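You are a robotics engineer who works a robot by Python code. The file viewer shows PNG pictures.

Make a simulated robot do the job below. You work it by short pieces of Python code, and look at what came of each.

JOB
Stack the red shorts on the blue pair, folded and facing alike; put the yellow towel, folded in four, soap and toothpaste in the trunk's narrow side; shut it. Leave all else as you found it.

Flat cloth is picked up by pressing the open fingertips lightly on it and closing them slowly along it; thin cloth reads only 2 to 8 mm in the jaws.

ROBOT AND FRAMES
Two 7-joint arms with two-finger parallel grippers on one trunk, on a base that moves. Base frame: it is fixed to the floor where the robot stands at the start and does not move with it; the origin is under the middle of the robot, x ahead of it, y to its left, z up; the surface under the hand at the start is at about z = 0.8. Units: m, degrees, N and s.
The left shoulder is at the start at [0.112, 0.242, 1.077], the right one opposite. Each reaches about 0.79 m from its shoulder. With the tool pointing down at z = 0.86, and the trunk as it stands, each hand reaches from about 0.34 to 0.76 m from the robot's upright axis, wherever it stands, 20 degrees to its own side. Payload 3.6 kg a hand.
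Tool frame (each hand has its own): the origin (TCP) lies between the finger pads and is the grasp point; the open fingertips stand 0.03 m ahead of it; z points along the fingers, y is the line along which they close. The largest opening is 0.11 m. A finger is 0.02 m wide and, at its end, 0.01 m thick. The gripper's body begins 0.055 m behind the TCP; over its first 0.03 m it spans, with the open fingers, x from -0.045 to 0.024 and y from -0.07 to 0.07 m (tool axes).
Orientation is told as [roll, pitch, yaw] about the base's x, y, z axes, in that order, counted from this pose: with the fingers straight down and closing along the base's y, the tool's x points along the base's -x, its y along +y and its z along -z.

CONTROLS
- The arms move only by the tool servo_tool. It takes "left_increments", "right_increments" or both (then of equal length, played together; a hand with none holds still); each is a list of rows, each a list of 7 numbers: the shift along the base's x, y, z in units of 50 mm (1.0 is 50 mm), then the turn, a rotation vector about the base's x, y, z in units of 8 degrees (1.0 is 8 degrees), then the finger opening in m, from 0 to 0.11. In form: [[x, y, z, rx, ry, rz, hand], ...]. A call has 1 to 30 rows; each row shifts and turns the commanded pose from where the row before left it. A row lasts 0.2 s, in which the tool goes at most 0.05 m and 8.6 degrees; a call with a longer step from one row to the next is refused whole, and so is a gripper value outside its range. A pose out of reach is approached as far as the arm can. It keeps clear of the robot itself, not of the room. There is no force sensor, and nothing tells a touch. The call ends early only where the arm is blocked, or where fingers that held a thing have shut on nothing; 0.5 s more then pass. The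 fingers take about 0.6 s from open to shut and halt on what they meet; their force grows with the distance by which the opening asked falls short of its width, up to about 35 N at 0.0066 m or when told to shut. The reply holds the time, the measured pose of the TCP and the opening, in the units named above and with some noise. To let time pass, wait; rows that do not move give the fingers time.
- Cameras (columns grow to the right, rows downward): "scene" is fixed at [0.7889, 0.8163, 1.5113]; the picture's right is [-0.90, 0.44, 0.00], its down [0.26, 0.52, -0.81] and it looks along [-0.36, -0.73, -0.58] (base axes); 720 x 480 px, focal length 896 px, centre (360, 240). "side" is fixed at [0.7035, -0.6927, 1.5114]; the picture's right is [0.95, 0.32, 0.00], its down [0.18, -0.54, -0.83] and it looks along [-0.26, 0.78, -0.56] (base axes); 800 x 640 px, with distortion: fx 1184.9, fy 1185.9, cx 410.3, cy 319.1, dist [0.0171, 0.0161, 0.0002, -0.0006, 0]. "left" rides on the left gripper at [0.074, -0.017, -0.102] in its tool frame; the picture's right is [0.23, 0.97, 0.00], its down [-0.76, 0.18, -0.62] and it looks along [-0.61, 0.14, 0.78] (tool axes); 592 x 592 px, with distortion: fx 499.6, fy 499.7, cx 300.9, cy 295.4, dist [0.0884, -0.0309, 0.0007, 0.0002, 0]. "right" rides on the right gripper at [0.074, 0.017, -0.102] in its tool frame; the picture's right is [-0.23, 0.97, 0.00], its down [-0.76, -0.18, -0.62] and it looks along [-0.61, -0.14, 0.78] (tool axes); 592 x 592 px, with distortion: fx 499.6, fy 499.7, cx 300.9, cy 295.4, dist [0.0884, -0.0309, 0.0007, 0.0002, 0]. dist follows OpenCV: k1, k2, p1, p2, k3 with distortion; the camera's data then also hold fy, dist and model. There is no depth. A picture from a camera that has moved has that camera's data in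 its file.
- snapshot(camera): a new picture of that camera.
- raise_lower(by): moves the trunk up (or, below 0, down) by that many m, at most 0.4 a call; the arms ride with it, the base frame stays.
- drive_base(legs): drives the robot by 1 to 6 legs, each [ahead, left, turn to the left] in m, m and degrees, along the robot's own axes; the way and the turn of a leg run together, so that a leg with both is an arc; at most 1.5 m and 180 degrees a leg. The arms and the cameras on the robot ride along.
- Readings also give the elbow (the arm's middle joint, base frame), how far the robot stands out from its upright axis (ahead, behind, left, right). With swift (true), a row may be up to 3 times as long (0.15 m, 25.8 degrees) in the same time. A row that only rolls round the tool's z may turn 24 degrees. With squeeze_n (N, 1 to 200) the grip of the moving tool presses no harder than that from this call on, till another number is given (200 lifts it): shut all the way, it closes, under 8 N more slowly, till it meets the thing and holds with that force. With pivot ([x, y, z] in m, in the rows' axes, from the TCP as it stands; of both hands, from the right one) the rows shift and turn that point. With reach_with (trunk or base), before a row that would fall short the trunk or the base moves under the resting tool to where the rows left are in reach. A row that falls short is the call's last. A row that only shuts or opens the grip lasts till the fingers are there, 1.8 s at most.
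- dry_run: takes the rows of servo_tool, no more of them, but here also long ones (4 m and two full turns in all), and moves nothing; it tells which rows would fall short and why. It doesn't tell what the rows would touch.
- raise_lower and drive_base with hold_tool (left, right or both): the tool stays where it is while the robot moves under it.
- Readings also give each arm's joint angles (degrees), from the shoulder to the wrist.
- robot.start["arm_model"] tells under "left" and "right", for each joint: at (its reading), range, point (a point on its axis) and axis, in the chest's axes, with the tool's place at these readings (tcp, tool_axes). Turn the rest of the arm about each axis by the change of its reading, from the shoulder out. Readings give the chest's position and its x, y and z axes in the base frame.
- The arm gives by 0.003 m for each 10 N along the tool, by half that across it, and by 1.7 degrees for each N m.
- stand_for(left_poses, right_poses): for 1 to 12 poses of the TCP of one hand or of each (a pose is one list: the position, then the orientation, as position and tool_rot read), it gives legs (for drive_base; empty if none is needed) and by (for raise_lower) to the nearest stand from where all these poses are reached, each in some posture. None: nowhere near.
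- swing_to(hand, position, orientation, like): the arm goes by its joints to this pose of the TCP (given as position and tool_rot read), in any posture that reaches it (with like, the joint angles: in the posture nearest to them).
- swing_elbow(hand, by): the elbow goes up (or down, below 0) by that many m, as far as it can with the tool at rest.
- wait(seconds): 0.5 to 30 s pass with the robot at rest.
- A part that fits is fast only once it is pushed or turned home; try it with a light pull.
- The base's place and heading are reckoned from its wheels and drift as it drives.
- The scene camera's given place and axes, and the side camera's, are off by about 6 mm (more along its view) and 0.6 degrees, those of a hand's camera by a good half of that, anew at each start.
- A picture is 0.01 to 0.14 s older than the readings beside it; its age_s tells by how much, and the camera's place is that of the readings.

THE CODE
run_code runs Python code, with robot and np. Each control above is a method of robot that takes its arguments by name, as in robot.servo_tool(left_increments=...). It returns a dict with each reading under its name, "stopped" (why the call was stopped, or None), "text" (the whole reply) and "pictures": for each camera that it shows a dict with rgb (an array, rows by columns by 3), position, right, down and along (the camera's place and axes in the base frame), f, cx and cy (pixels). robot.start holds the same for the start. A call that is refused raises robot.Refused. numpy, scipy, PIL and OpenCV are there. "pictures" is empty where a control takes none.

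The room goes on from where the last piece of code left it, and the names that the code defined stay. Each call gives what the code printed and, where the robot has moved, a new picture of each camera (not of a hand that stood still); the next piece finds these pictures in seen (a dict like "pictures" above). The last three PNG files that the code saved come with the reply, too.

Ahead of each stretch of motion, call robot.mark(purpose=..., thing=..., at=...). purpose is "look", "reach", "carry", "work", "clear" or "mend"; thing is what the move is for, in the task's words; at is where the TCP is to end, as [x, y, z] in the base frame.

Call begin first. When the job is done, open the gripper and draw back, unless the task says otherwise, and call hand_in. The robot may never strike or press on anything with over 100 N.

Request:
begin()

```text
The code runs in /workdir/runs/start0.
clock: 0.0
left_position: [0.4155, 0.2655, 0.9773]
left_tool_rot: [0.1, 0.5, -0.1]
left_grip_width: 0.11
left_joint angles: [141.9, 62.1, -113.6, 127.4, 143.3, -106.9, 95.3]
left_elbow: [0.2539, 0.5049, 1.17]
right_position: [0.4578, -0.1076, 1.0272]
right_tool_rot: [0.5, -0.1, -0.3]
right_grip_width: 0.11
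right_joint angles: [135.6, 31.6, -100.3, 109.3, -96.8, 105.6, -138.4]
right_elbow: [0.356, -0.3811, 1.2161]
trunk travel left (down, up): [-0.195, 0.568]
robot x, y, heading: [-0.0003, 0.0008, -0.0]
stands out: [0.52, 0.27, 0.58, 0.44]
chest position: [0.0933, 0.0, 1.0819]
chest axes: [[0.9662, 0.0, -0.2576], [0.0, 1.0, -0.0001], [0.2576, 0.0001, 0.9662]]
at 0 s; pictures: scene, right, left, side
```

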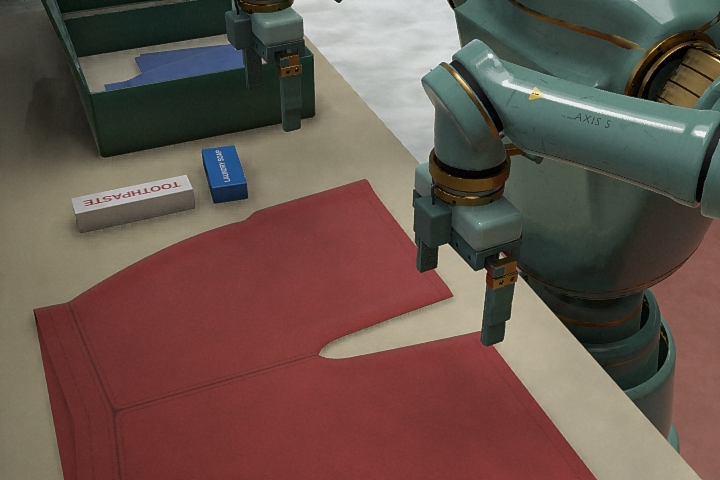

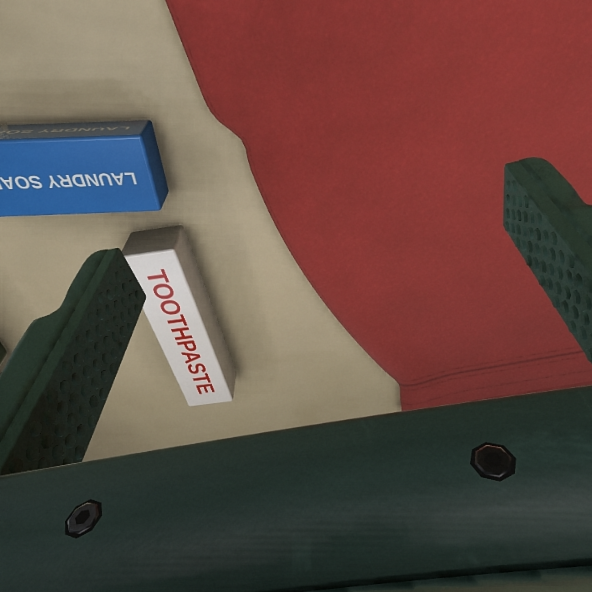

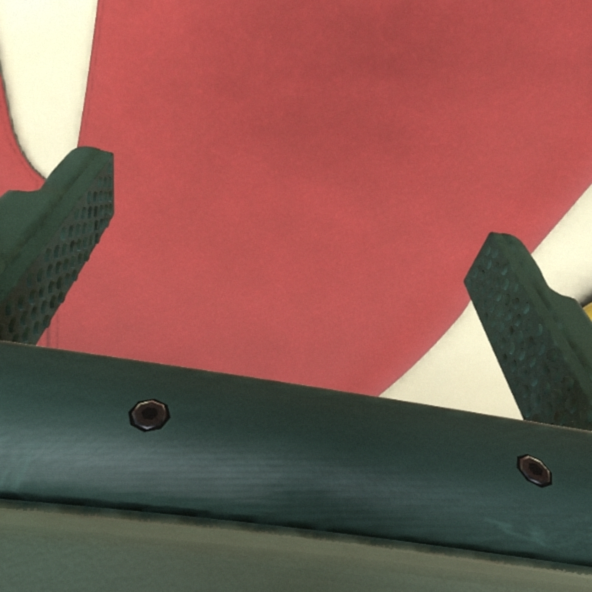

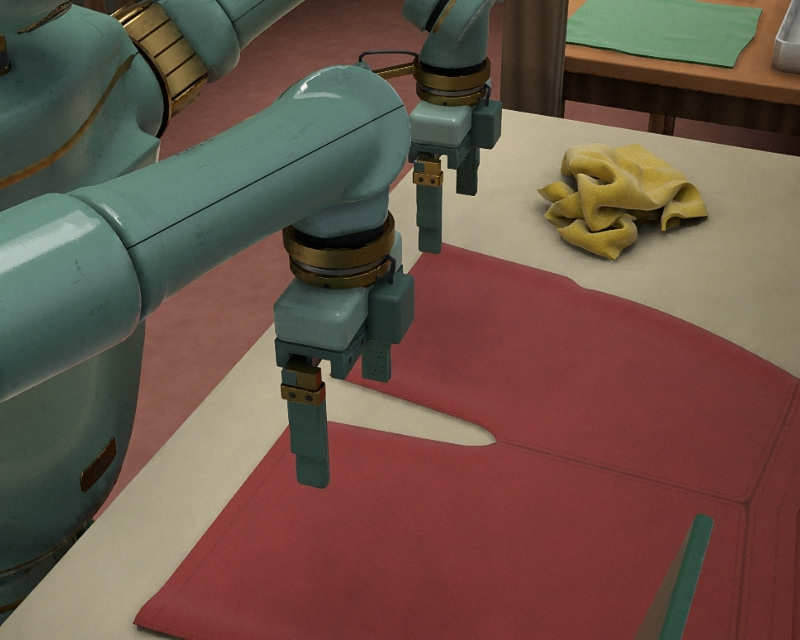

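```python
import numpy as np, cv2, json
from PIL import Image
from scipy.spatial.transform import Rotation as Rot
S=robot.start
print({k:(v if k not in('pictures','text') else None) for k,v in S.items()})
for n,p in S['pictures'].items():
    print(n,{k:v for k,v in p.items() if k!='rgb'})
def cam(p):
    R=np.array([p['right'],p['down'],p['along']],float)
    K=np.array([[p['f'],0,p['cx']],[0,p.get('fy',p['f']),p['cy']],[0,0,1]],float)
    d=np.array(p.get('dist',[0,0,0,0,0]),float)
    return R,np.array(p['position'],float),K,d
def proj(p,P):
    R,c,K,d=cam(p); P=np.atleast_2d(np.array(P,float))
    Q=(P-c)@R.T
    uv,_=cv2.projectPoints(Q.reshape(-1,1,3),np.zeros(3),np.zeros(3),K,d)
    return uv.reshape(-1,2)
def ray(p,u,v):
    R,c,K,d=cam(p)
    x=cv2.undistortPoints(np.array([[[u,v]]],float),K,d).reshape(2)
    r=R.T@np.array([x[0],x[1],1.0]); return c,r/np.linalg.norm(r)
def onz(p,u,v,z=0.8):
    c,r=ray(p,u,v); return c+r*(z-c[2])/r[2]
def tri(obs):
    A=np.zeros((3,3));b=np.zeros(3);rs=[]
    for p,u,v in obs:
        c,r=ray(p,u,v);M=np.eye(3)-np.outer(r,r);A+=M;b+=M@c;rs.append((M,c))
    X=np.linalg.solve(A,b); return X,[round(float(np.linalg.norm(M@(X-c))),4) for M,c in rs]
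def ortho(p,xr=(0.1,1.0),yr=(-0.8,0.9),z=0.8,res=0.0015,grid=True):
    # image up = +x, image left = +y
    xs=np.arange(xr[1],xr[0],-res);ys=np.arange(yr[1],yr[0],-res)
    X,Y=np.meshgrid(xs,ys,indexing='ij')
    P=np.stack([X,Y,np.full_like(X,z)],-1).reshape(-1,3)
    R,c,K,d=cam(p);Q=(P-c)@R.T
    x=Q[:,0]/Q[:,2];y=Q[:,1]/Q[:,2];r2=x*x+y*y
    f=1+d[0]*r2+d[1]*r2*r2
    xd=x*f+2*d[2]*x*y+d[3]*(r2+2*x*x);yd=y*f+d[2]*(r2+2*y*y)+2*d[3]*x*y
    u=K[0,0]*xd+K[0,2];v=K[1,1]*yd+K[1,2]
    bad=(Q[:,2]<0.01)|(r2>1.2);u[bad]=-10;v[bad]=-10
    im=cv2.remap(np.ascontiguousarray(p['rgb']),u.reshape(X.shape).astype('f4'),v.reshape(X.shape).astype('f4'),cv2.INTER_LINEAR)
    if grid:
        st=0.1 if res>0.0008 else 0.05
        ov=im.copy()
        for gx in np.arange(np.ceil(xr[0]/st)*st,xr[1],st):
            r=int(round((xr[1]-gx)/res));cv2.line(ov,(0,r),(im.shape[1],r),(255,255,255),1)
        for gy in np.arange(np.ceil(yr[0]/st)*st,yr[1],st):
            r=int(round((yr[1]-gy)/res));cv2.line(ov,(r,0),(r,im.shape[0]),(255,255,255),1)
        im=cv2.addWeighted(im,0.75,ov,0.25,0)
        for gx in np.arange(np.ceil(xr[0]/st)*st,xr[1],st):
            r=int(round((xr[1]-gx)/res));cv2.putText(im,'%.2f'%gx,(2,r-2),0,0.4,(0,255,255),1)
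        for gy in np.arange(np.ceil(yr[0]/st)*st,yr[1],st):
            r=int(round((yr[1]-gy)/res));cv2.putText(im,'%.2f'%gy,(r+2,12),0,0.4,(0,255,255),1)
    return im
def save(im,n): Image.fromarray(np.asarray(im)).save(n)
def crop(p,u0,v0,u1,v1,s=3):
    im=p['rgb'] if isinstance(p,dict) else p
    return cv2.resize(np.ascontiguousarray(im[v0:v1,u0:u1]),None,fx=s,fy=s,interpolation=cv2.INTER_CUBIC)
P0=S['pictures']
save(ortho(P0['scene']),'o1.png');save(ortho(P0['side']),'o2.png')
save(crop(P0['scene'],0,0,360,240,3),'c1.png')
```

```text
{'stopped': None, 'text': None, 'clock': 0.0, 'left_position': [0.4155, 0.2655, 0.9773], 'left_tool_rot': [0.1, 0.5, -0.1], 'left_grip_width': 0.11, 'left_joint angles': [141.9, 62.1, -113.6, 127.4, 143.3, -106.9, 95.3], 'left_elbow': [0.2539, 0.5049, 1.17], 'right_position': [0.4578, -0.1076, 1.0272], 'right_tool_rot': [0.5, -0.1, -0.3], 'right_grip_width': 0.11, 'right_joint angles': [135.6, 31.6, -100.3, 109.3, -96.8, 105.6, -138.4], 'right_elbow': [0.356, -0.3811, 1.2161], 'trunk travel left (down, up)': [-0.195, 0.568], 'robot x, y, heading': [-0.0003, 0.0008, -0.0], 'stands out': [0.52, 0.27, 0.58, 0.44], 'chest position': [0.0933, 0.0, 1.0819], 'chest axes': [[0.9662, 0.0, -0.2576], [0.0, 1.0, -0.0001], [0.2576, 0.0001, 0.9662]], 'pictures': None, 'arm_model': {'left': {'at': [141.89, 62.08, -113.63, 127.43, 143.33, -106.87, 95.29], 'range': [[-66.0, 170.0], [-23.0, 147.0], [-147.0, 147.0], [2.0, 144.0], [-164.0, 164.0], [-164.0, 164.0], [-172.0, 172.0]], 'point': [[0.0193, 0.1736, 0.0002], [0.0193, 0.2416, 0.0002], [0.0463, 0.3243, 0.0347], [0.1331, 0.5048, 0.1266], [0.1977, 0.4368, 0.1499], [0.29, 0.2649, 0.1666], [0.3038, 0.265, 0.1134]], 'axis': [[0.0, -1.0, -0.0001], [-0.7872, -0.0001, 0.6167], [-0.2887, -0.8836, -0.3687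], [0.5027, 0.1878, -0.8438], [-0.4715, 0.8777, -0.0856], [-0.9597, 0.0806, 0.2692], [-0.2498, -0.0026, 0.9683]], 'slides': [False, False, False, False, False, False, False], 'tcp': [0.3375, 0.2654, -0.0173], 'tool_axes': [[-0.9683, 0.0023, -0.2498], [0.0016, 1.0, 0.0031], [0.2498, 0.0026, -0.9683]]}, 'right': {'at': [135.62, 31.6, -100.28, 109.29, -96.8, 105.6, -138.35], 'range': [[-66.0, 170.0], [-23.0, 147.0], [-147.0, 147.0], [2.0, 144.0], [-164.0, 164.0], [-164.0, 164.0], [-172.0, 172.0]], 'point': [[0.0193, -0.1738, 0.0001], [0.0193, -0.2418, 0.0001], [0.075, -0.2908, 0.0571], [0.2193, -0.3808, 0.1973], [0.2647, -0.2983, 0.2191], [0.3163, -0.1095, 0.2248], [0.3306, -0.1091, 0.1717]], 'axis': [[0.0, -1.0, -0.0001], [0.7152, 0.0001, -0.699], [0.5954, -0.524, 0.6091], [-0.6384, 0.1519, 0.7546], [0.2639, 0.9641, 0.0292], [-0.4243, 0.6539, -0.6265], [0.2598, 0.0084, -0.9656]], 'slides': [False, False, False, False, False, False, False], 'tcp': [0.3657, -0.1079, 0.0413], 'tool_axes': [[-0.9657, 0.0046, -0.2598], [0.0022, 1.0, 0.0093], [0.2598, 0.0084, -0.9656]]}}}
scene {'position': array([0.7889, 0.8163, 1.5113]), 'right': array([-0.8987,  0.4386,  0.    ]), 'down': array([ 0.2552,  0.5228, -0.8134]), 'along': array([-0.3567, -0.731 , -0.5817]), 'f': 895.7, 'cx': 360.0, 'cy': 240.0, 'age_s': 0.09}
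right {'position': array([ 0.384 , -0.0905,  1.1285]), 'right': array([0.2326, 0.9726, 0.0091]), 'down': array([ 0.7597, -0.1875,  0.6227]), 'along': array([ 0.6074, -0.1379, -0.7824]), 'f': 499.6, 'cx': 300.9, 'cy': 295.4, 'fy': 499.7, 'dist': array([ 0.0884, -0.0309,  0.0007,  0.0002,  0.    ]), 'model': 'radial', 'age_s': 0.027}
left {'position': array([0.3421, 0.2479, 1.0811]), 'right': array([-0.2242,  0.9746,  0.0051]), 'down': array([0.7675, 0.1733, 0.617 ]), 'along': array([ 0.6005,  0.1423, -0.7869]), 'f': 499.6, 'cx': 300.9, 'cy': 295.4, 'fy': 499.7, 'dist': array([ 0.0884, -0.0309,  0.0007,  0.0002,  0.    ]), 'model': 'radial', 'age_s': 0.031}
side {'position': array([ 0.7035, -0.6927,  1.5114]), 'right': array([0.9482, 0.3176, 0.    ]), 'down': array([ 0.1793, -0.5353, -0.8254]), 'along': array([-0.2622,  0.7827, -0.5645]), 'f': 1184.9, 'cx': 410.3, 'cy': 319.1, 'fy': 1185.9, 'dist': array([ 0.0171,  0.0161,  0.0002, -0.0006,  0.    ]), 'model': 'radial', 'age_s': 0.081}
at 0 s; pictures: o1.png, o2.png, c1.png
```

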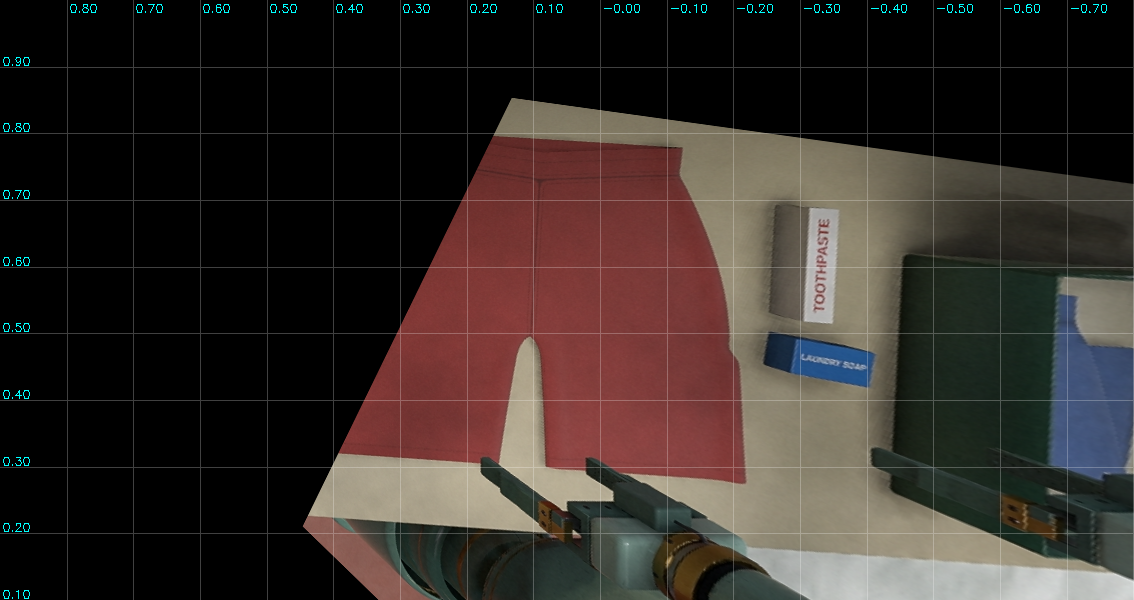

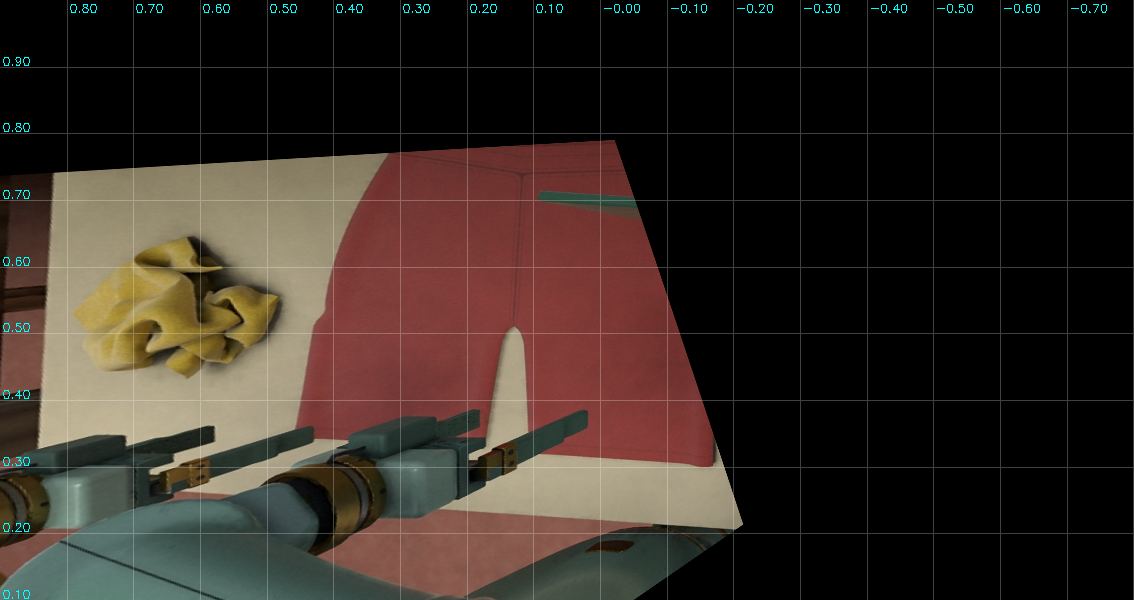

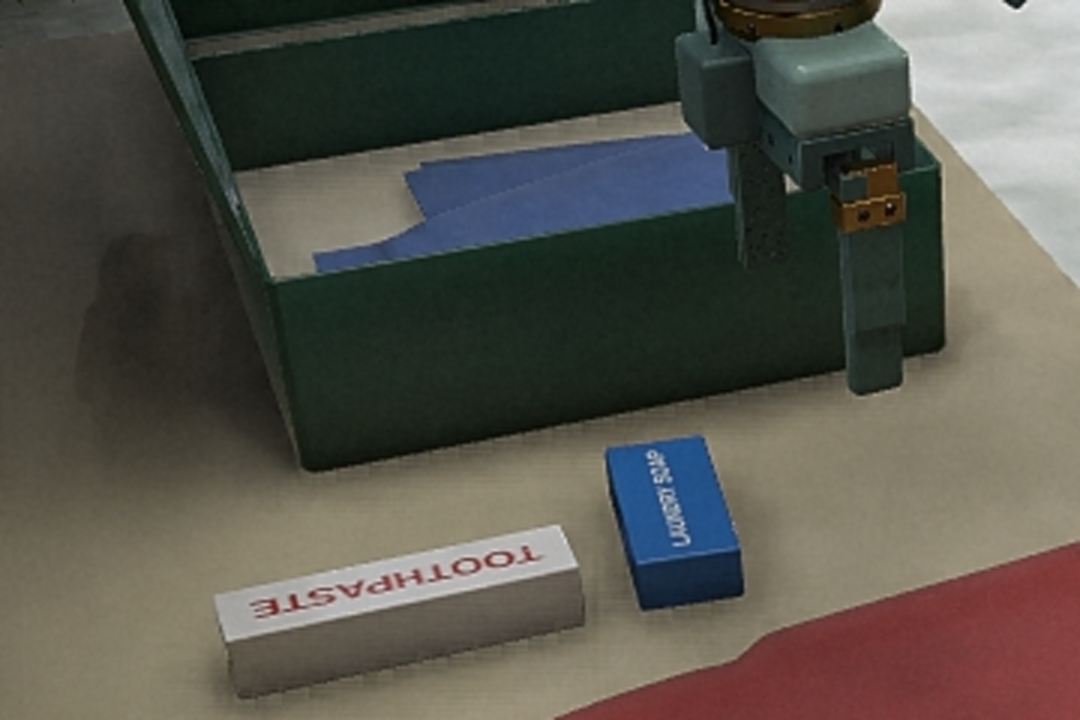

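```python
sc,sd=P0['scene'],P0['side']
print('crotch',tri([(sc,319,353),(sd,496,441)]))
print('waist seam',tri([(sc,116,410),(sd,749,503)]))
print('R hem corner',tri([(sc,367,180),(sd,135,622)]))
print('R notch',tri([(sc,254,212),(P0['right'],212,115)]), tri([(sc,247,220),(P0['right'],245,147)]))
print('R waist',tri([(sc,70,302),(P0['right'],399,383)]))
print('crotch L',tri([(sc,319,353),(sd,496,441),(P0['left'],52,180)]))
# trunk
for nm,(u,v) in dict(botfar=(102,157),botnear=(315,116)).items(): print(nm,onz(sc,u,v,0.81))
ims=[robot.snapshot(camera='scene')['pictures']['scene']['rgb'].astype(float) for i in range(8)]
avg=np.mean(ims,0)
g=(255*(avg/255)**0.7).astype('u1')
save(crop(g,30,0,330,170,4),'c1.png')
save(crop(P0['side'],500,100,800,300,4),'c2.png')
```

```text
crotch (array([0.50738303, 0.11855709, 0.81244697]), [0.0073, 0.0073])
waist seam (array([0.73438495, 0.10427482, 0.81389174]), [0.0056, 0.0056])
R hem corner (array([ 0.30219174, -0.17670461,  0.81978036]), [0.0104, 0.0104])
R notch (array([ 0.47213864, -0.16259213,  0.82971873]), [0.0004, 0.0004]) (array([ 0.4908122 , -0.1471401 ,  0.83299224]), [0.0028, 0.0028])
R waist (array([ 0.73720836, -0.08194126,  0.82629082]), [0.0002, 0.0002])
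crotch L (array([0.50552797, 0.12750532, 0.8073632 ]), [0.0122, 0.0082, 0.0104])
botfar [ 0.62063558 -0.43827451  0.81      ]
botnear [ 0.27031214 -0.41769895  0.81      ]
at 0 s; pictures: c1.png, c2.png
```

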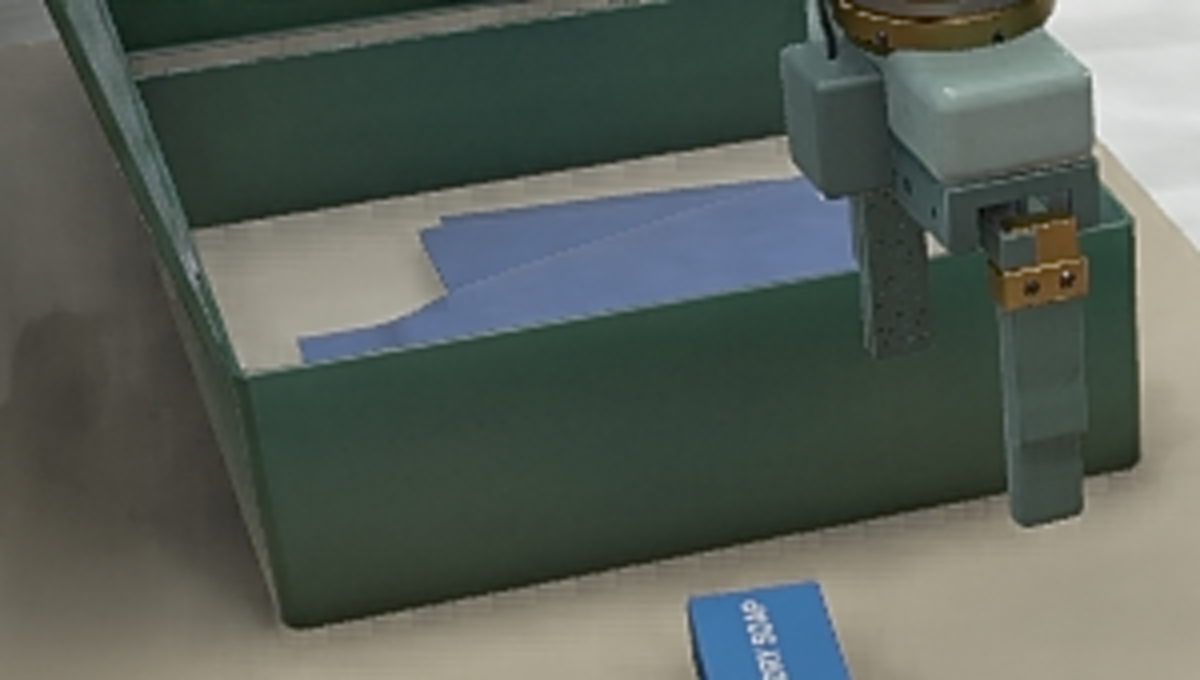

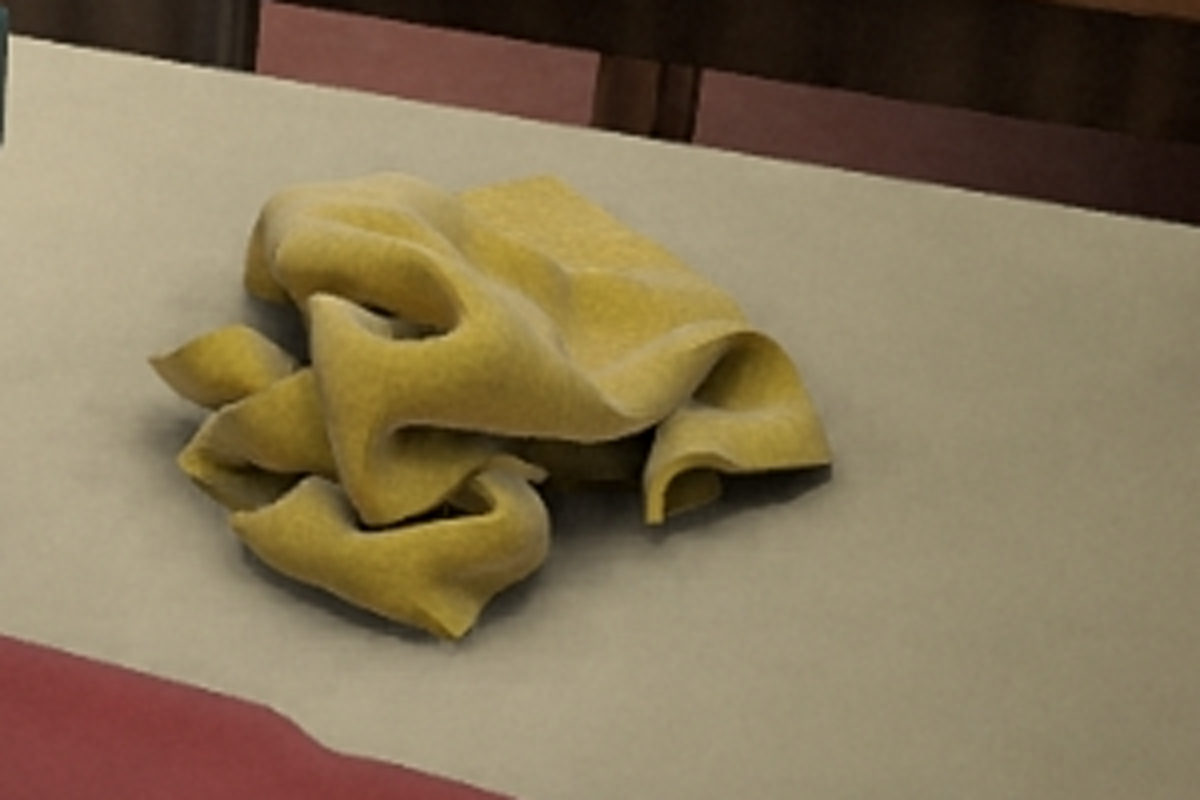

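```python
from scipy.spatial.transform import Slerp
R0=np.diag([-1.,1,-1])
def rpy(r,p,y): return Rot.from_euler('xyz',[r,p,y],degrees=True)
def ori(yaw=0,lean=0,side=0):
    # lean>0: fingers point ahead (of the yawed frame); side>0: fingers point to the left
    return Rot.from_euler('z',yaw,degrees=True)*Rot.from_euler('x',side,degrees=True)*Rot.from_euler('y',-lean,degrees=True)
def eul(R): return [float(a) for a in R.as_euler('xyz',degrees=True)]
def axes(R): return R.as_matrix()@R0
ST=dict(S); LOG=[]
CMD={}
def sync(h=None):
    for k in ([h] if h else ['left','right']):
        CMD[k]=[np.array(ST[k+'_position'],float),rpy(*ST[k+'_tool_rot']),CMD[k][2] if k in CMD else 0.11]
sync()
def upd(r):
    for k,v in r.items():
        if k not in('pictures',): ST[k]=v
    LOG.append(r); return r
def show():
    for h in('left','right'):
        print(h,ST[h+'_position'],ST[h+'_tool_rot'],'grip',ST[h+'_grip_width'],'err',np.round((np.array(ST[h+'_position'])-CMD[h][0])*1000,1),'q',ST[h+'_joint angles'],'elbow',ST[h+'_elbow'])
    print('base',ST['robot x, y, heading'],'chest',ST['chest position'],'travel',ST['trunk travel left (down, up)'],'t',ST['clock'],'stopped',ST['stopped'])
def seg(a,b,n,ease=False):
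    out=[];sl=Slerp([0,1],Rot.concatenate([a[1],b[1]]))
    for i in range(1,n+1):
        t=i/n
        if ease: t=0.5*t+0.5*(3*t*t-2*t**3)
        out.append([a[0]+(np.array(b[0])-a[0])*t,sl(t),a[2]+(b[2]-a[2])*t])
    return out
def nsteps(a,b,v=0.04,w=7.5):
    return max(1,int(np.ceil(max(np.linalg.norm(np.array(b[0])-a[0])/v,np.degrees((b[1]*a[1].inv()).magnitude())/w)-1e-6)))
def path(a,wps,v=0.04,w=7.5,n=None,smooth=1):
    # wps: list of (pos,rot,grip); None keeps the former value; corners are rounded
    pts=[[np.array(a[0],float),a[1],a[2]]]
    for q in wps:
        l=pts[-1];pts.append([l[0] if q[0] is None else np.array(q[0],float),l[1] if q[1] is None else q[1],l[2] if q[2] is None else q[2]])
    c=[0]
    for x,y in zip(pts,pts[1:]): c.append(c[-1]+max(np.linalg.norm(y[0]-x[0])/v,np.degrees((y[1]*x[1].inv()).magnitude())/w,1e-3))
    c=np.array(c);N=n or max(1,int(np.ceil(c[-1]-1e-6)))
    ts=np.linspace(0,c[-1],N+1)
    P=np.stack([np.interp(ts,c,[p[0][k] for p in pts]) for k in range(3)],1)
    G=np.interp(ts,c,[p[2] for p in pts]);Rs=Slerp(c,Rot.concatenate([p[1] for p in pts]))(np.clip(ts,0,c[-1]))
    for _ in range(smooth):
        if N>2:P[1:-1]=0.25*P[:-2]+0.5*P[1:-1]+0.25*P[2:]
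    return [[P[i],Rs[i],float(G[i])] for i in range(1,N+1)]
def rows(a,ps):
    out=[]
    for b in ps:
        out.append([float(x) for x in list((np.array(b[0])-a[0])/0.05)+list(np.degrees((b[1]*a[1].inv()).as_rotvec())/8)]+[float(np.clip(b[2],0,0.11))]);a=b
    return out
def play(L=None,R=None,dry=False,**kw):
    n=max(len(L or []),len(R or []))
    if L: L=L+[L[-1]]*(n-len(L))
    if R: R=R+[R[-1]]*(n-len(R))
    if dry:
        a={}
        if L:a['left_increments']=rows(CMD['left'],L)
        if R:a['right_increments']=rows(CMD['right'],R)
        return robot.dry_run(**a)
    k=int(np.ceil(n/30));m=int(np.ceil(n/k))
    for i in range(0,n,m):
        a=dict(kw)
        if L:a['left_increments']=rows(CMD['left'],L[i:i+m])
        if R:a['right_increments']=rows(CMD['right'],R[i:i+m])
        r=upd(robot.servo_tool(**a))
        if L:CMD['left']=list(L[i:i+m][-1])
        if R:CMD['right']=list(R[i:i+m][-1])
        if r['stopped']:
            print('STOPPED',r['text']);sync();return r
    return r
def both(lw,rw,v=0.04,w=7.5,**kw):
    n=max(len(path(CMD['left'],lw,v,w)),len(path(CMD['right'],rw,v,w)))
    return path(CMD['left'],lw,v,w,n=n,**kw),path(CMD['right'],rw,v,w,n=n,**kw)
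def snap(c): return robot.snapshot(camera=c)['pictures'][c]
print(play(R=path(CMD['right'],[([0.42,-0.42,1.19],ori(-75),None)]),dry=True)['text'])
for nm,(u,v) in dict(waist=(105,85),hem1=(135,57),hem2=(140,54),join=(141,74),foldR=(232,44),divbotfar=(78,57),divbotnear=(227,34)).items(): print(nm,onz(sc,u,v,0.83))
for pos,o in [([0.76,0.30,0.84],ori(0)),([0.76,0.30,0.84],ori(0,20)),([0.76,0.30,0.84],ori(0,35)),([0.82,0.24,0.84],ori(0,0)),([0.76,-0.08,0.84],ori(0,30))]:
    print(pos,eul(o),play(L=[[np.array(pos),o,0.11]],dry=True)['text'])
```

```text
right hand would fall short: row 10 (row 10: joint 1, 6 at its end (1 is at the shoulder); short by 0.02 m and 4.0 degrees; another posture of the arm reaches the last pose; with reach_with the robot looks for a place from which the rows are in reach)
waist [ 0.56484789 -0.64588602  0.83      ]
hem1 [ 0.48870214 -0.73807394  0.83      ]
hem2 [ 0.47703013 -0.74718163  0.83      ]
join [ 0.49759614 -0.66206027  0.83      ]
foldR [ 0.30942725 -0.71617497  0.83      ]
divbotfar [ 0.58247541 -0.78383888  0.83      ]
divbotnear [ 0.30213583 -0.765744    0.83      ]
[0.76, 0.3, 0.84] [0.0, 0.0, 0.0] left hand would fall short: row 1 (row 1: the arm is stretched; short by 0.052 m and 0.0 degrees; the last pose is in reach with the trunk moved by -0.15 m; with reach_with the robot looks for a place from which the rows are in reach)
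[0.76, 0.3, 0.84] [0.0, -19.99999999999999, 0.0] every row is in reach
[0.76, 0.3, 0.84] [0.0, -35.0, 0.0] every row is in reach
[0.82, 0.24, 0.84] [0.0, 0.0, 0.0] left hand would fall short: row 1 (row 1: the arm is stretched; short by 0.111 m and 0.0 degrees; no clear posture reaches the last pose from here; it does with the base 0.1 m ahead and 0.0 to the left and the trunk moved by -0.15; with reach_with the robot looks for a place from which the rows are in reach)
[0.76, -0.08, 0.84] [0.0, -29.999999999999993, 0.0] left hand would fall short: row 1 (row 1: joint 2 at its end (1 is at the shoulder); short by 0.05 m and 3.0 degrees; the last pose is in reach with the trunk moved by -0.1 m; with reach_with the robot looks for a place from which the rows are in reach)
at 0 s; pictures: scene, side
```

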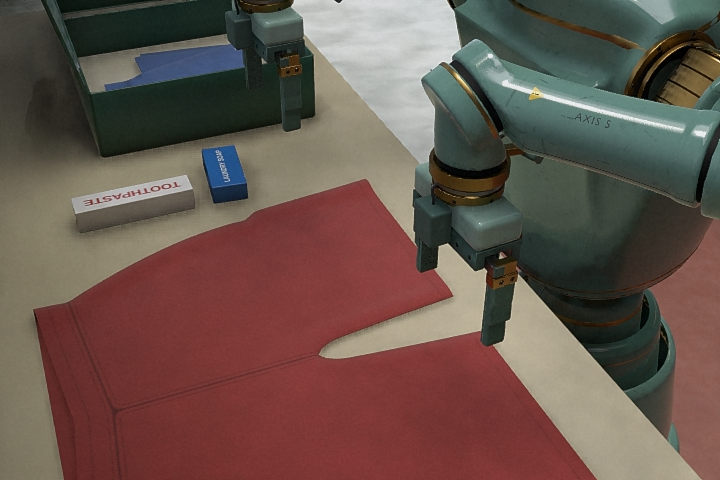

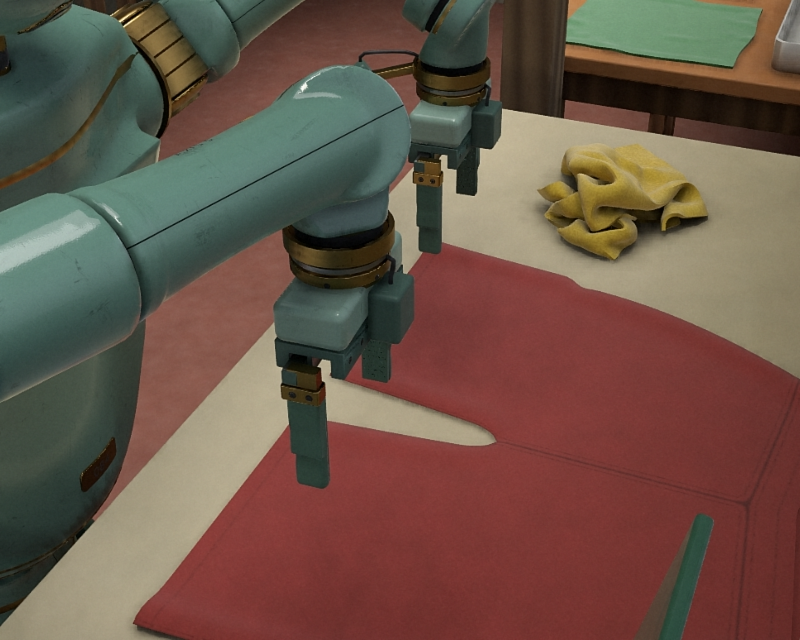

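```python
CAMT={'right':(np.array([0.074,0.017,-0.102]),),'left':(np.array([0.074,-0.017,-0.102]),)}
HC={}
for h in('left','right'):
    A=axes(rpy(*S[h+'_tool_rot']));p=P0[h]
    HC[h]=dict(pos=A.T@(p['position']-np.array(S[h+'_position'])),right=A.T@p['right'],down=A.T@p['down'],along=A.T@p['along'])
def vcam(h,pos,R):
    A=axes(R);p={k:v for k,v in P0[h].items() if k!='rgb'}
    p['position']=np.array(pos)+A@HC[h]['pos']
    for k in('right','down','along'):p[k]=A@HC[h][k]
    return p
pts=[[0.29,-0.44,0.83],[0.57,-0.44,0.83],[0.3,-0.75,0.83],[0.57,-0.75,0.83],[0.3,-0.97,0.92],[0.6,-0.97,0.92]]
for pos,o in [([0.40,-0.50,1.12],ori(-60)),([0.40,-0.48,1.15],ori(-50)),([0.38,-0.5,1.15],ori(-40)),([0.45,-0.52,1.12],ori(-80)),([0.42,-0.50,1.12],ori(-60,-10)),([0.36,-0.55,1.12],ori(-30)),([0.42,-0.50,1.16],ori(-60,0))]:
    v=vcam('right',pos,o)
    print(pos,np.round(eul(o)),np.round(v['position'],2),np.round(proj(v,pts)).astype(int).tolist(),play(R=path(CMD['right'],[(pos,o,None)]),dry=True)['text'])
```

```text
[0.4, -0.5, 1.12] [  0.   0. -60.] [ 0.38 -0.43  1.22] [[145, -153], [569, 11], [125, 275], [385, 334], [83, 484], [347, 524]] right hand would fall short: row 10, 11 (row 10: joint 1, 7 at its end (1 is at the shoulder); short by 0.01 m and 1.0 degrees; another posture of the arm reaches the last pose; with reach_with the robot looks for a place from which the rows are in reach)
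[0.4, -0.48, 1.15] [  0.   0. -50.] [ 0.37 -0.41  1.25] [[171, -141], [517, 77], [86, 245], [326, 335], [10, 445], [266, 508]] right hand would fall short: row 9, 10 (row 9: joint 1, 7 at its end (1 is at the shoulder); short by 0.028 m and 3.0 degrees; another posture of the arm reaches the last pose; with reach_with the robot looks for a place from which the rows are in reach)
[0.38, -0.5, 1.15] [  0.   0. -40.] [ 0.33 -0.44  1.25] [[240, -179], [531, 110], [69, 205], [302, 333], [-50, 407], [214, 500]] right hand would fall short: row 8, 9, 10, 11 (row 8: joint 1, 7 at its end (1 is at the shoulder); short by 0.006 m and 0.0 degrees; another posture of the arm reaches the last pose; with reach_with the robot looks for a place from which the rows are in reach)
[0.45, -0.52, 1.12] [  0.   0. -80.] [ 0.45 -0.44  1.22] [[21, -113], [503, -147], [163, 297], [436, 285], [189, 501], [460, 494]] every row is in reach
[0.42, -0.5, 1.12] [  0.  10. -60.] [ 0.41 -0.44  1.23] [[154, -56], [541, 83], [117, 329], [380, 399], [52, 558], [341, 619]] right hand would fall short: row 11 (row 11: joint 1, 7 at its end (1 is at the shoulder); short by 0.038 m and 5.0 degrees; another posture of the arm reaches the last pose; with reach_with the robot looks for a place from which the rows are in reach)
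[0.36, -0.55, 1.12] [  0.   0. -30.] [ 0.3  -0.5   1.22] [[362, -250], [587, 137], [68, 157], [298, 335], [-117, 370], [174, 504]] right hand would fall short: row 8, 9, 10, 11, 12 (row 8: joint 1, 7 at its end (1 is at the shoulder); short by 0.03 m and 2.0 degrees; another posture of the arm reaches the last pose; with reach_with the robot looks for a place from which the rows are in reach)
[0.42, -0.5, 1.16] [  0.   0. -60.] [ 0.4  -0.43  1.26] [[127, -163], [522, -8], [116, 247], [364, 306], [77, 448], [330, 489]] right hand would fall short: row 10, 11 (row 10: joint 1, 7 at its end (1 is at the shoulder); short by 0.021 m and 3.0 degrees; another posture of the arm reaches the last pose; with reach_with the robot looks for a place from which the rows are in reach)
at 0 s; pictures: scene, side
```

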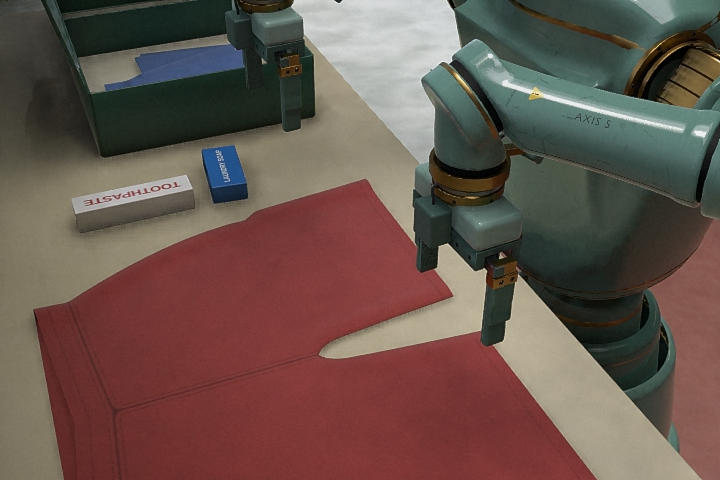

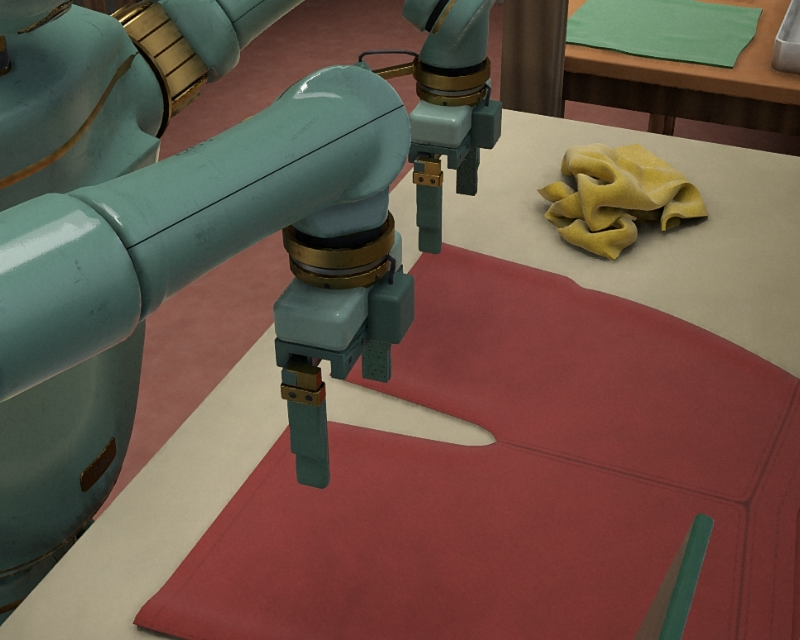

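```python
tgt=[0.44,-0.47,1.12];o=ori(-85,-6)
pp=path(CMD['right'],[(tgt,o,None)],v=0.045,w=8)
d=play(R=pp,dry=True)['text'];print(d)
print(np.round(proj(vcam('right',tgt,o),pts)).astype(int).tolist())
if d.startswith('every'):
    robot.mark(purpose='look',thing='blue pair in the trunk',at=tgt)
    r=play(R=pp);show()
    PT1=snap('right')
    save(ortho(PT1,(0.15,0.75),(-1.15,-0.35),0.83,0.0008),'o1.png')
```

```text
every row is in reach
[[97, 59], [499, -6], [213, 379], [475, 355], [244, 582], [522, 570]]
left [0.4153, 0.2657, 0.977] [0.1, 0.6, -0.1] grip 0.11 err [-0.2  0.2 -0.3] q [141.8, 62.1, -113.7, 127.5, 143.3, -106.8, 95.3] elbow [0.2539, 0.5049, 1.17]
right [0.4405, -0.4695, 1.1194] [0.1, 6.0, -84.9] grip 0.11 err [ 0.5  0.5 -0.6] q [164.1, 71.5, -121.4, 87.9, -131.2, 153.0, -141.4] elbow [0.188, -0.5301, 1.175]
base [-0.0003, 0.0008, -0.0] chest [0.0932, 0.0, 1.0822] travel [-0.195, 0.568] t 2.9 stopped None
at 3 s; pictures: scene, right, side, o1.png
```

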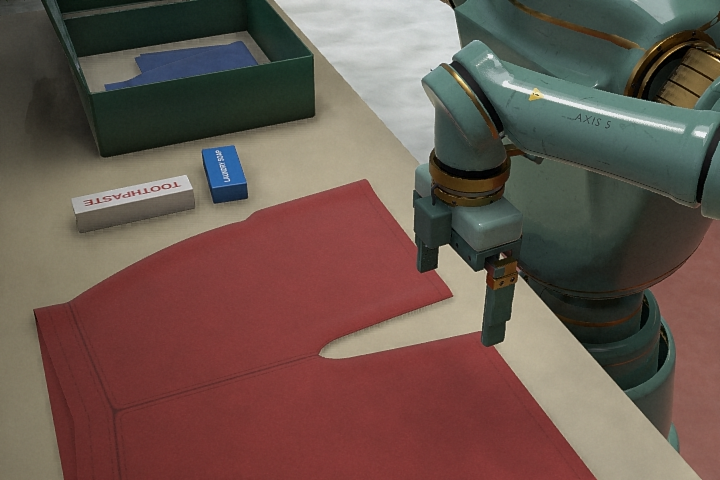

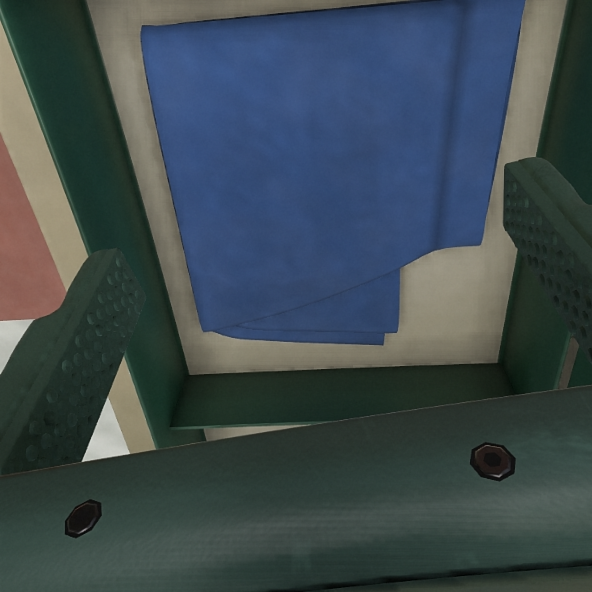

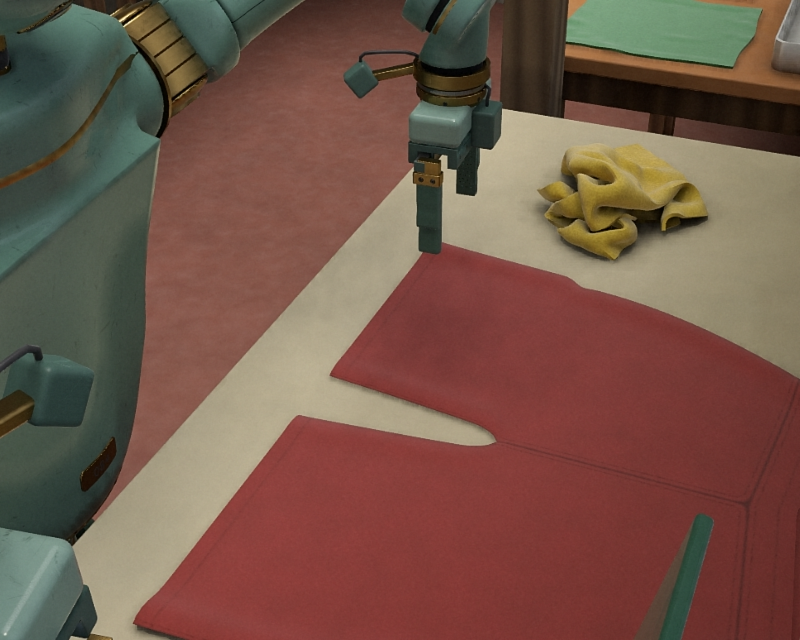

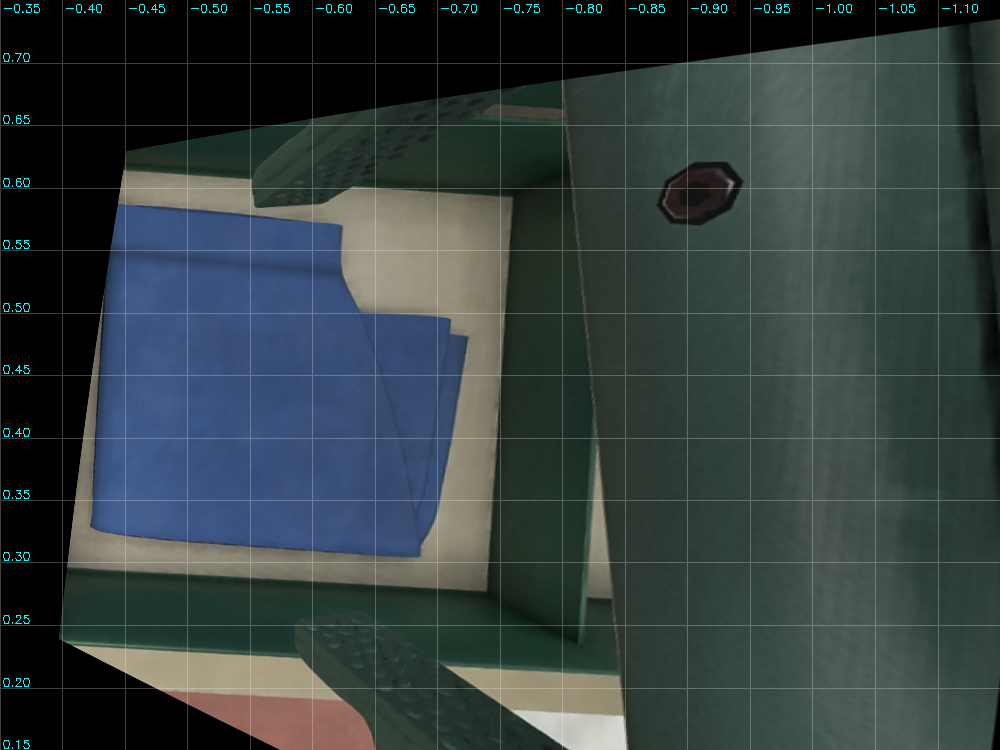

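```python
def avgsnap(c,n=6):
    p=snap(c);p=dict(p);p['rgb']=np.mean([p['rgb']]+[snap(c)['rgb'] for i in range(n-1)],0).astype('u1');return p
def gam(im,g=0.65): return (255*(np.asarray(im)/255.)**g).astype('u1')
PT1=avgsnap('right');SC1=avgsnap('scene');SD1=avgsnap('side')
save(gam(crop(PT1,120,0,540,380,3)),'c1.png')
save(gam(crop(SC1,30,0,330,170,4)),'c2.png')
print('waist',tri([(SC1,105,85),(PT1,481,244)]))
print('hem1',tri([(SC1,135,57),(PT1,398,332)]))
print('hem2',tri([(SC1,140,54),(PT1,384,344)]))
print('foldR',tri([(SC1,243,41),(PT1,203,331)]))
print('div floor near',tri([(SC1,246,30),(PT1,189,375)]))
print('div floor far',tri([(SC1,78,57),(PT1,499,363)]))
```

```text
waist (array([ 0.56810546, -0.61665739,  0.84281749]), [0.0014, 0.0014])
hem1 (array([ 0.49552291, -0.69755819,  0.8472411 ]), [0.0011, 0.0011])
hem2 (array([ 0.48243718, -0.71293814,  0.84423434]), [0.0015, 0.0015])
foldR (array([ 0.3081491 , -0.66924224,  0.85220985]), [0.0053, 0.0053])
div floor near (array([ 0.2809763 , -0.72422313,  0.84838668]), [0.0039, 0.0039])
div floor far (array([ 0.58794382, -0.74525836,  0.84687164]), [0.0006, 0.0006])
at 3 s; pictures: c1.png, c2.png
```

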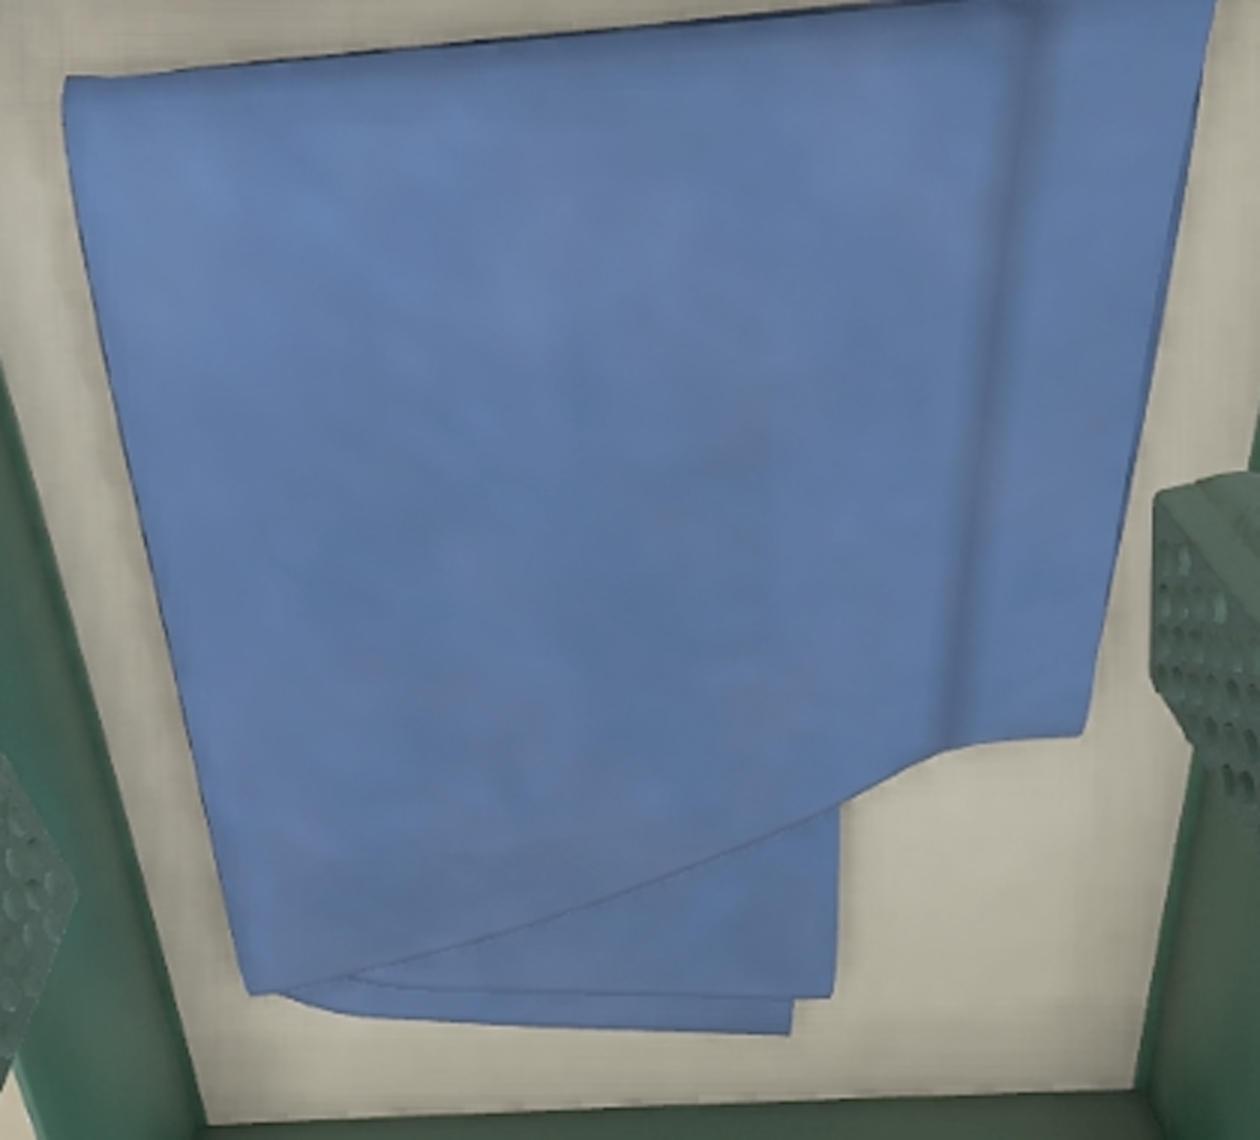

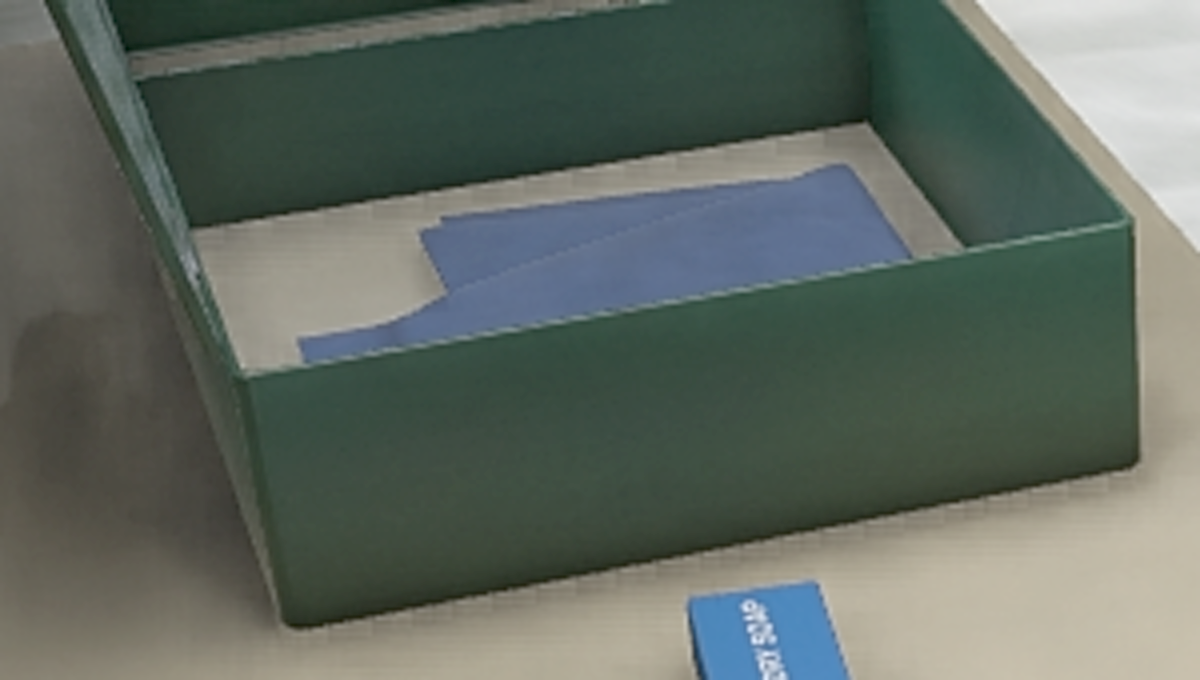

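```python
def tips(h,st,w=None):
    A=axes(rpy(*st[h+'_tool_rot']));p=np.array(st[h+'_position']);w=st[h+'_grip_width'] if w is None else w
    return np.array([p+A@np.array([sx*0.01,sy*(w/2+t),0.03]) for sy in(1,-1) for t in(0,0.01) for sx in(1,-1)])
def zoomgrid(p,u,v,r=30,s=8,marks=None,g=0.7):
    im=p['rgb'];pad=cv2.copyMakeBorder(im,r,r,r,r,cv2.BORDER_CONSTANT)
    c=gam(cv2.resize(pad[v:v+2*r,u:u+2*r],None,fx=s,fy=s,interpolation=cv2.INTER_CUBIC),g).copy()
    st=10 if r<=40 else 20
    for k in range(-r,r):
        if (u+k)%st==0:
            x=int((k+r+0.5)*s);cv2.line(c,(x,0),(x,8),(255,255,0),1);cv2.putText(c,str(u+k),(x-12,20),0,0.4,(255,255,0),1)
        if (v+k)%st==0:
            y=int((k+r+0.5)*s);cv2.line(c,(0,y),(8,y),(255,255,0),1);cv2.putText(c,str(v+k),(10,y+4),0,0.4,(255,255,0),1)
        for j in range(-r,r):
            if (u+k)%st==0 and (v+j)%st==0: cv2.circle(c,(int((k+r+0.5)*s),int((j+r+0.5)*s)),1,(255,255,0),-1)
    if marks is not None:
        for m in marks: cv2.circle(c,(int((m[0]-u+r+0.5)*s),int((m[1]-v+r+0.5)*s)),3,(255,0,255),1)
    return c
def sheet(ims,n=4):
    while len(ims)%n: ims=ims+[np.zeros_like(ims[0])]
    return np.vstack([np.hstack(ims[i:i+n]) for i in range(0,len(ims),n)])
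out=[]
for p in(sc,sd):
    for h in('left','right'):
        uv=proj(p,tips(h,S))
        for k in(0,1):
            m=uv[4*k:4*k+4];c=m.mean(0).round().astype(int);out.append(zoomgrid(p,c[0],c[1],30,6,m));print(h,k,m.round(1).tolist())
save(sheet(out),'c1.png')
```

```text
left 0 [[497.8, 350.0], [479.4, 356.6], [503.8, 356.7], [485.3, 363.4]]
left 1 [[438.2, 283.6], [420.9, 289.1], [433.3, 278.1], [416.1, 283.6]]
right 0 [[296.6, 135.4], [280.7, 139.0], [299.8, 139.1], [283.9, 142.7]]
right 1 [[263.5, 98.0], [248.6, 101.1], [260.7, 94.9], [245.9, 97.9]]
left 0 [[449.2, 189.1], [468.4, 192.3], [452.1, 184.6], [471.2, 187.8]]
left 1 [[414.6, 242.4], [435.0, 246.1], [411.1, 247.6], [431.7, 251.4]]
right 0 [[356.8, 368.1], [382.8, 373.4], [361.7, 360.2], [387.5, 365.5]]
right 1 [[296.4, 465.0], [324.9, 471.6], [290.3, 474.9], [319.0, 481.6]]
at 3 s; pictures: c1.png
```

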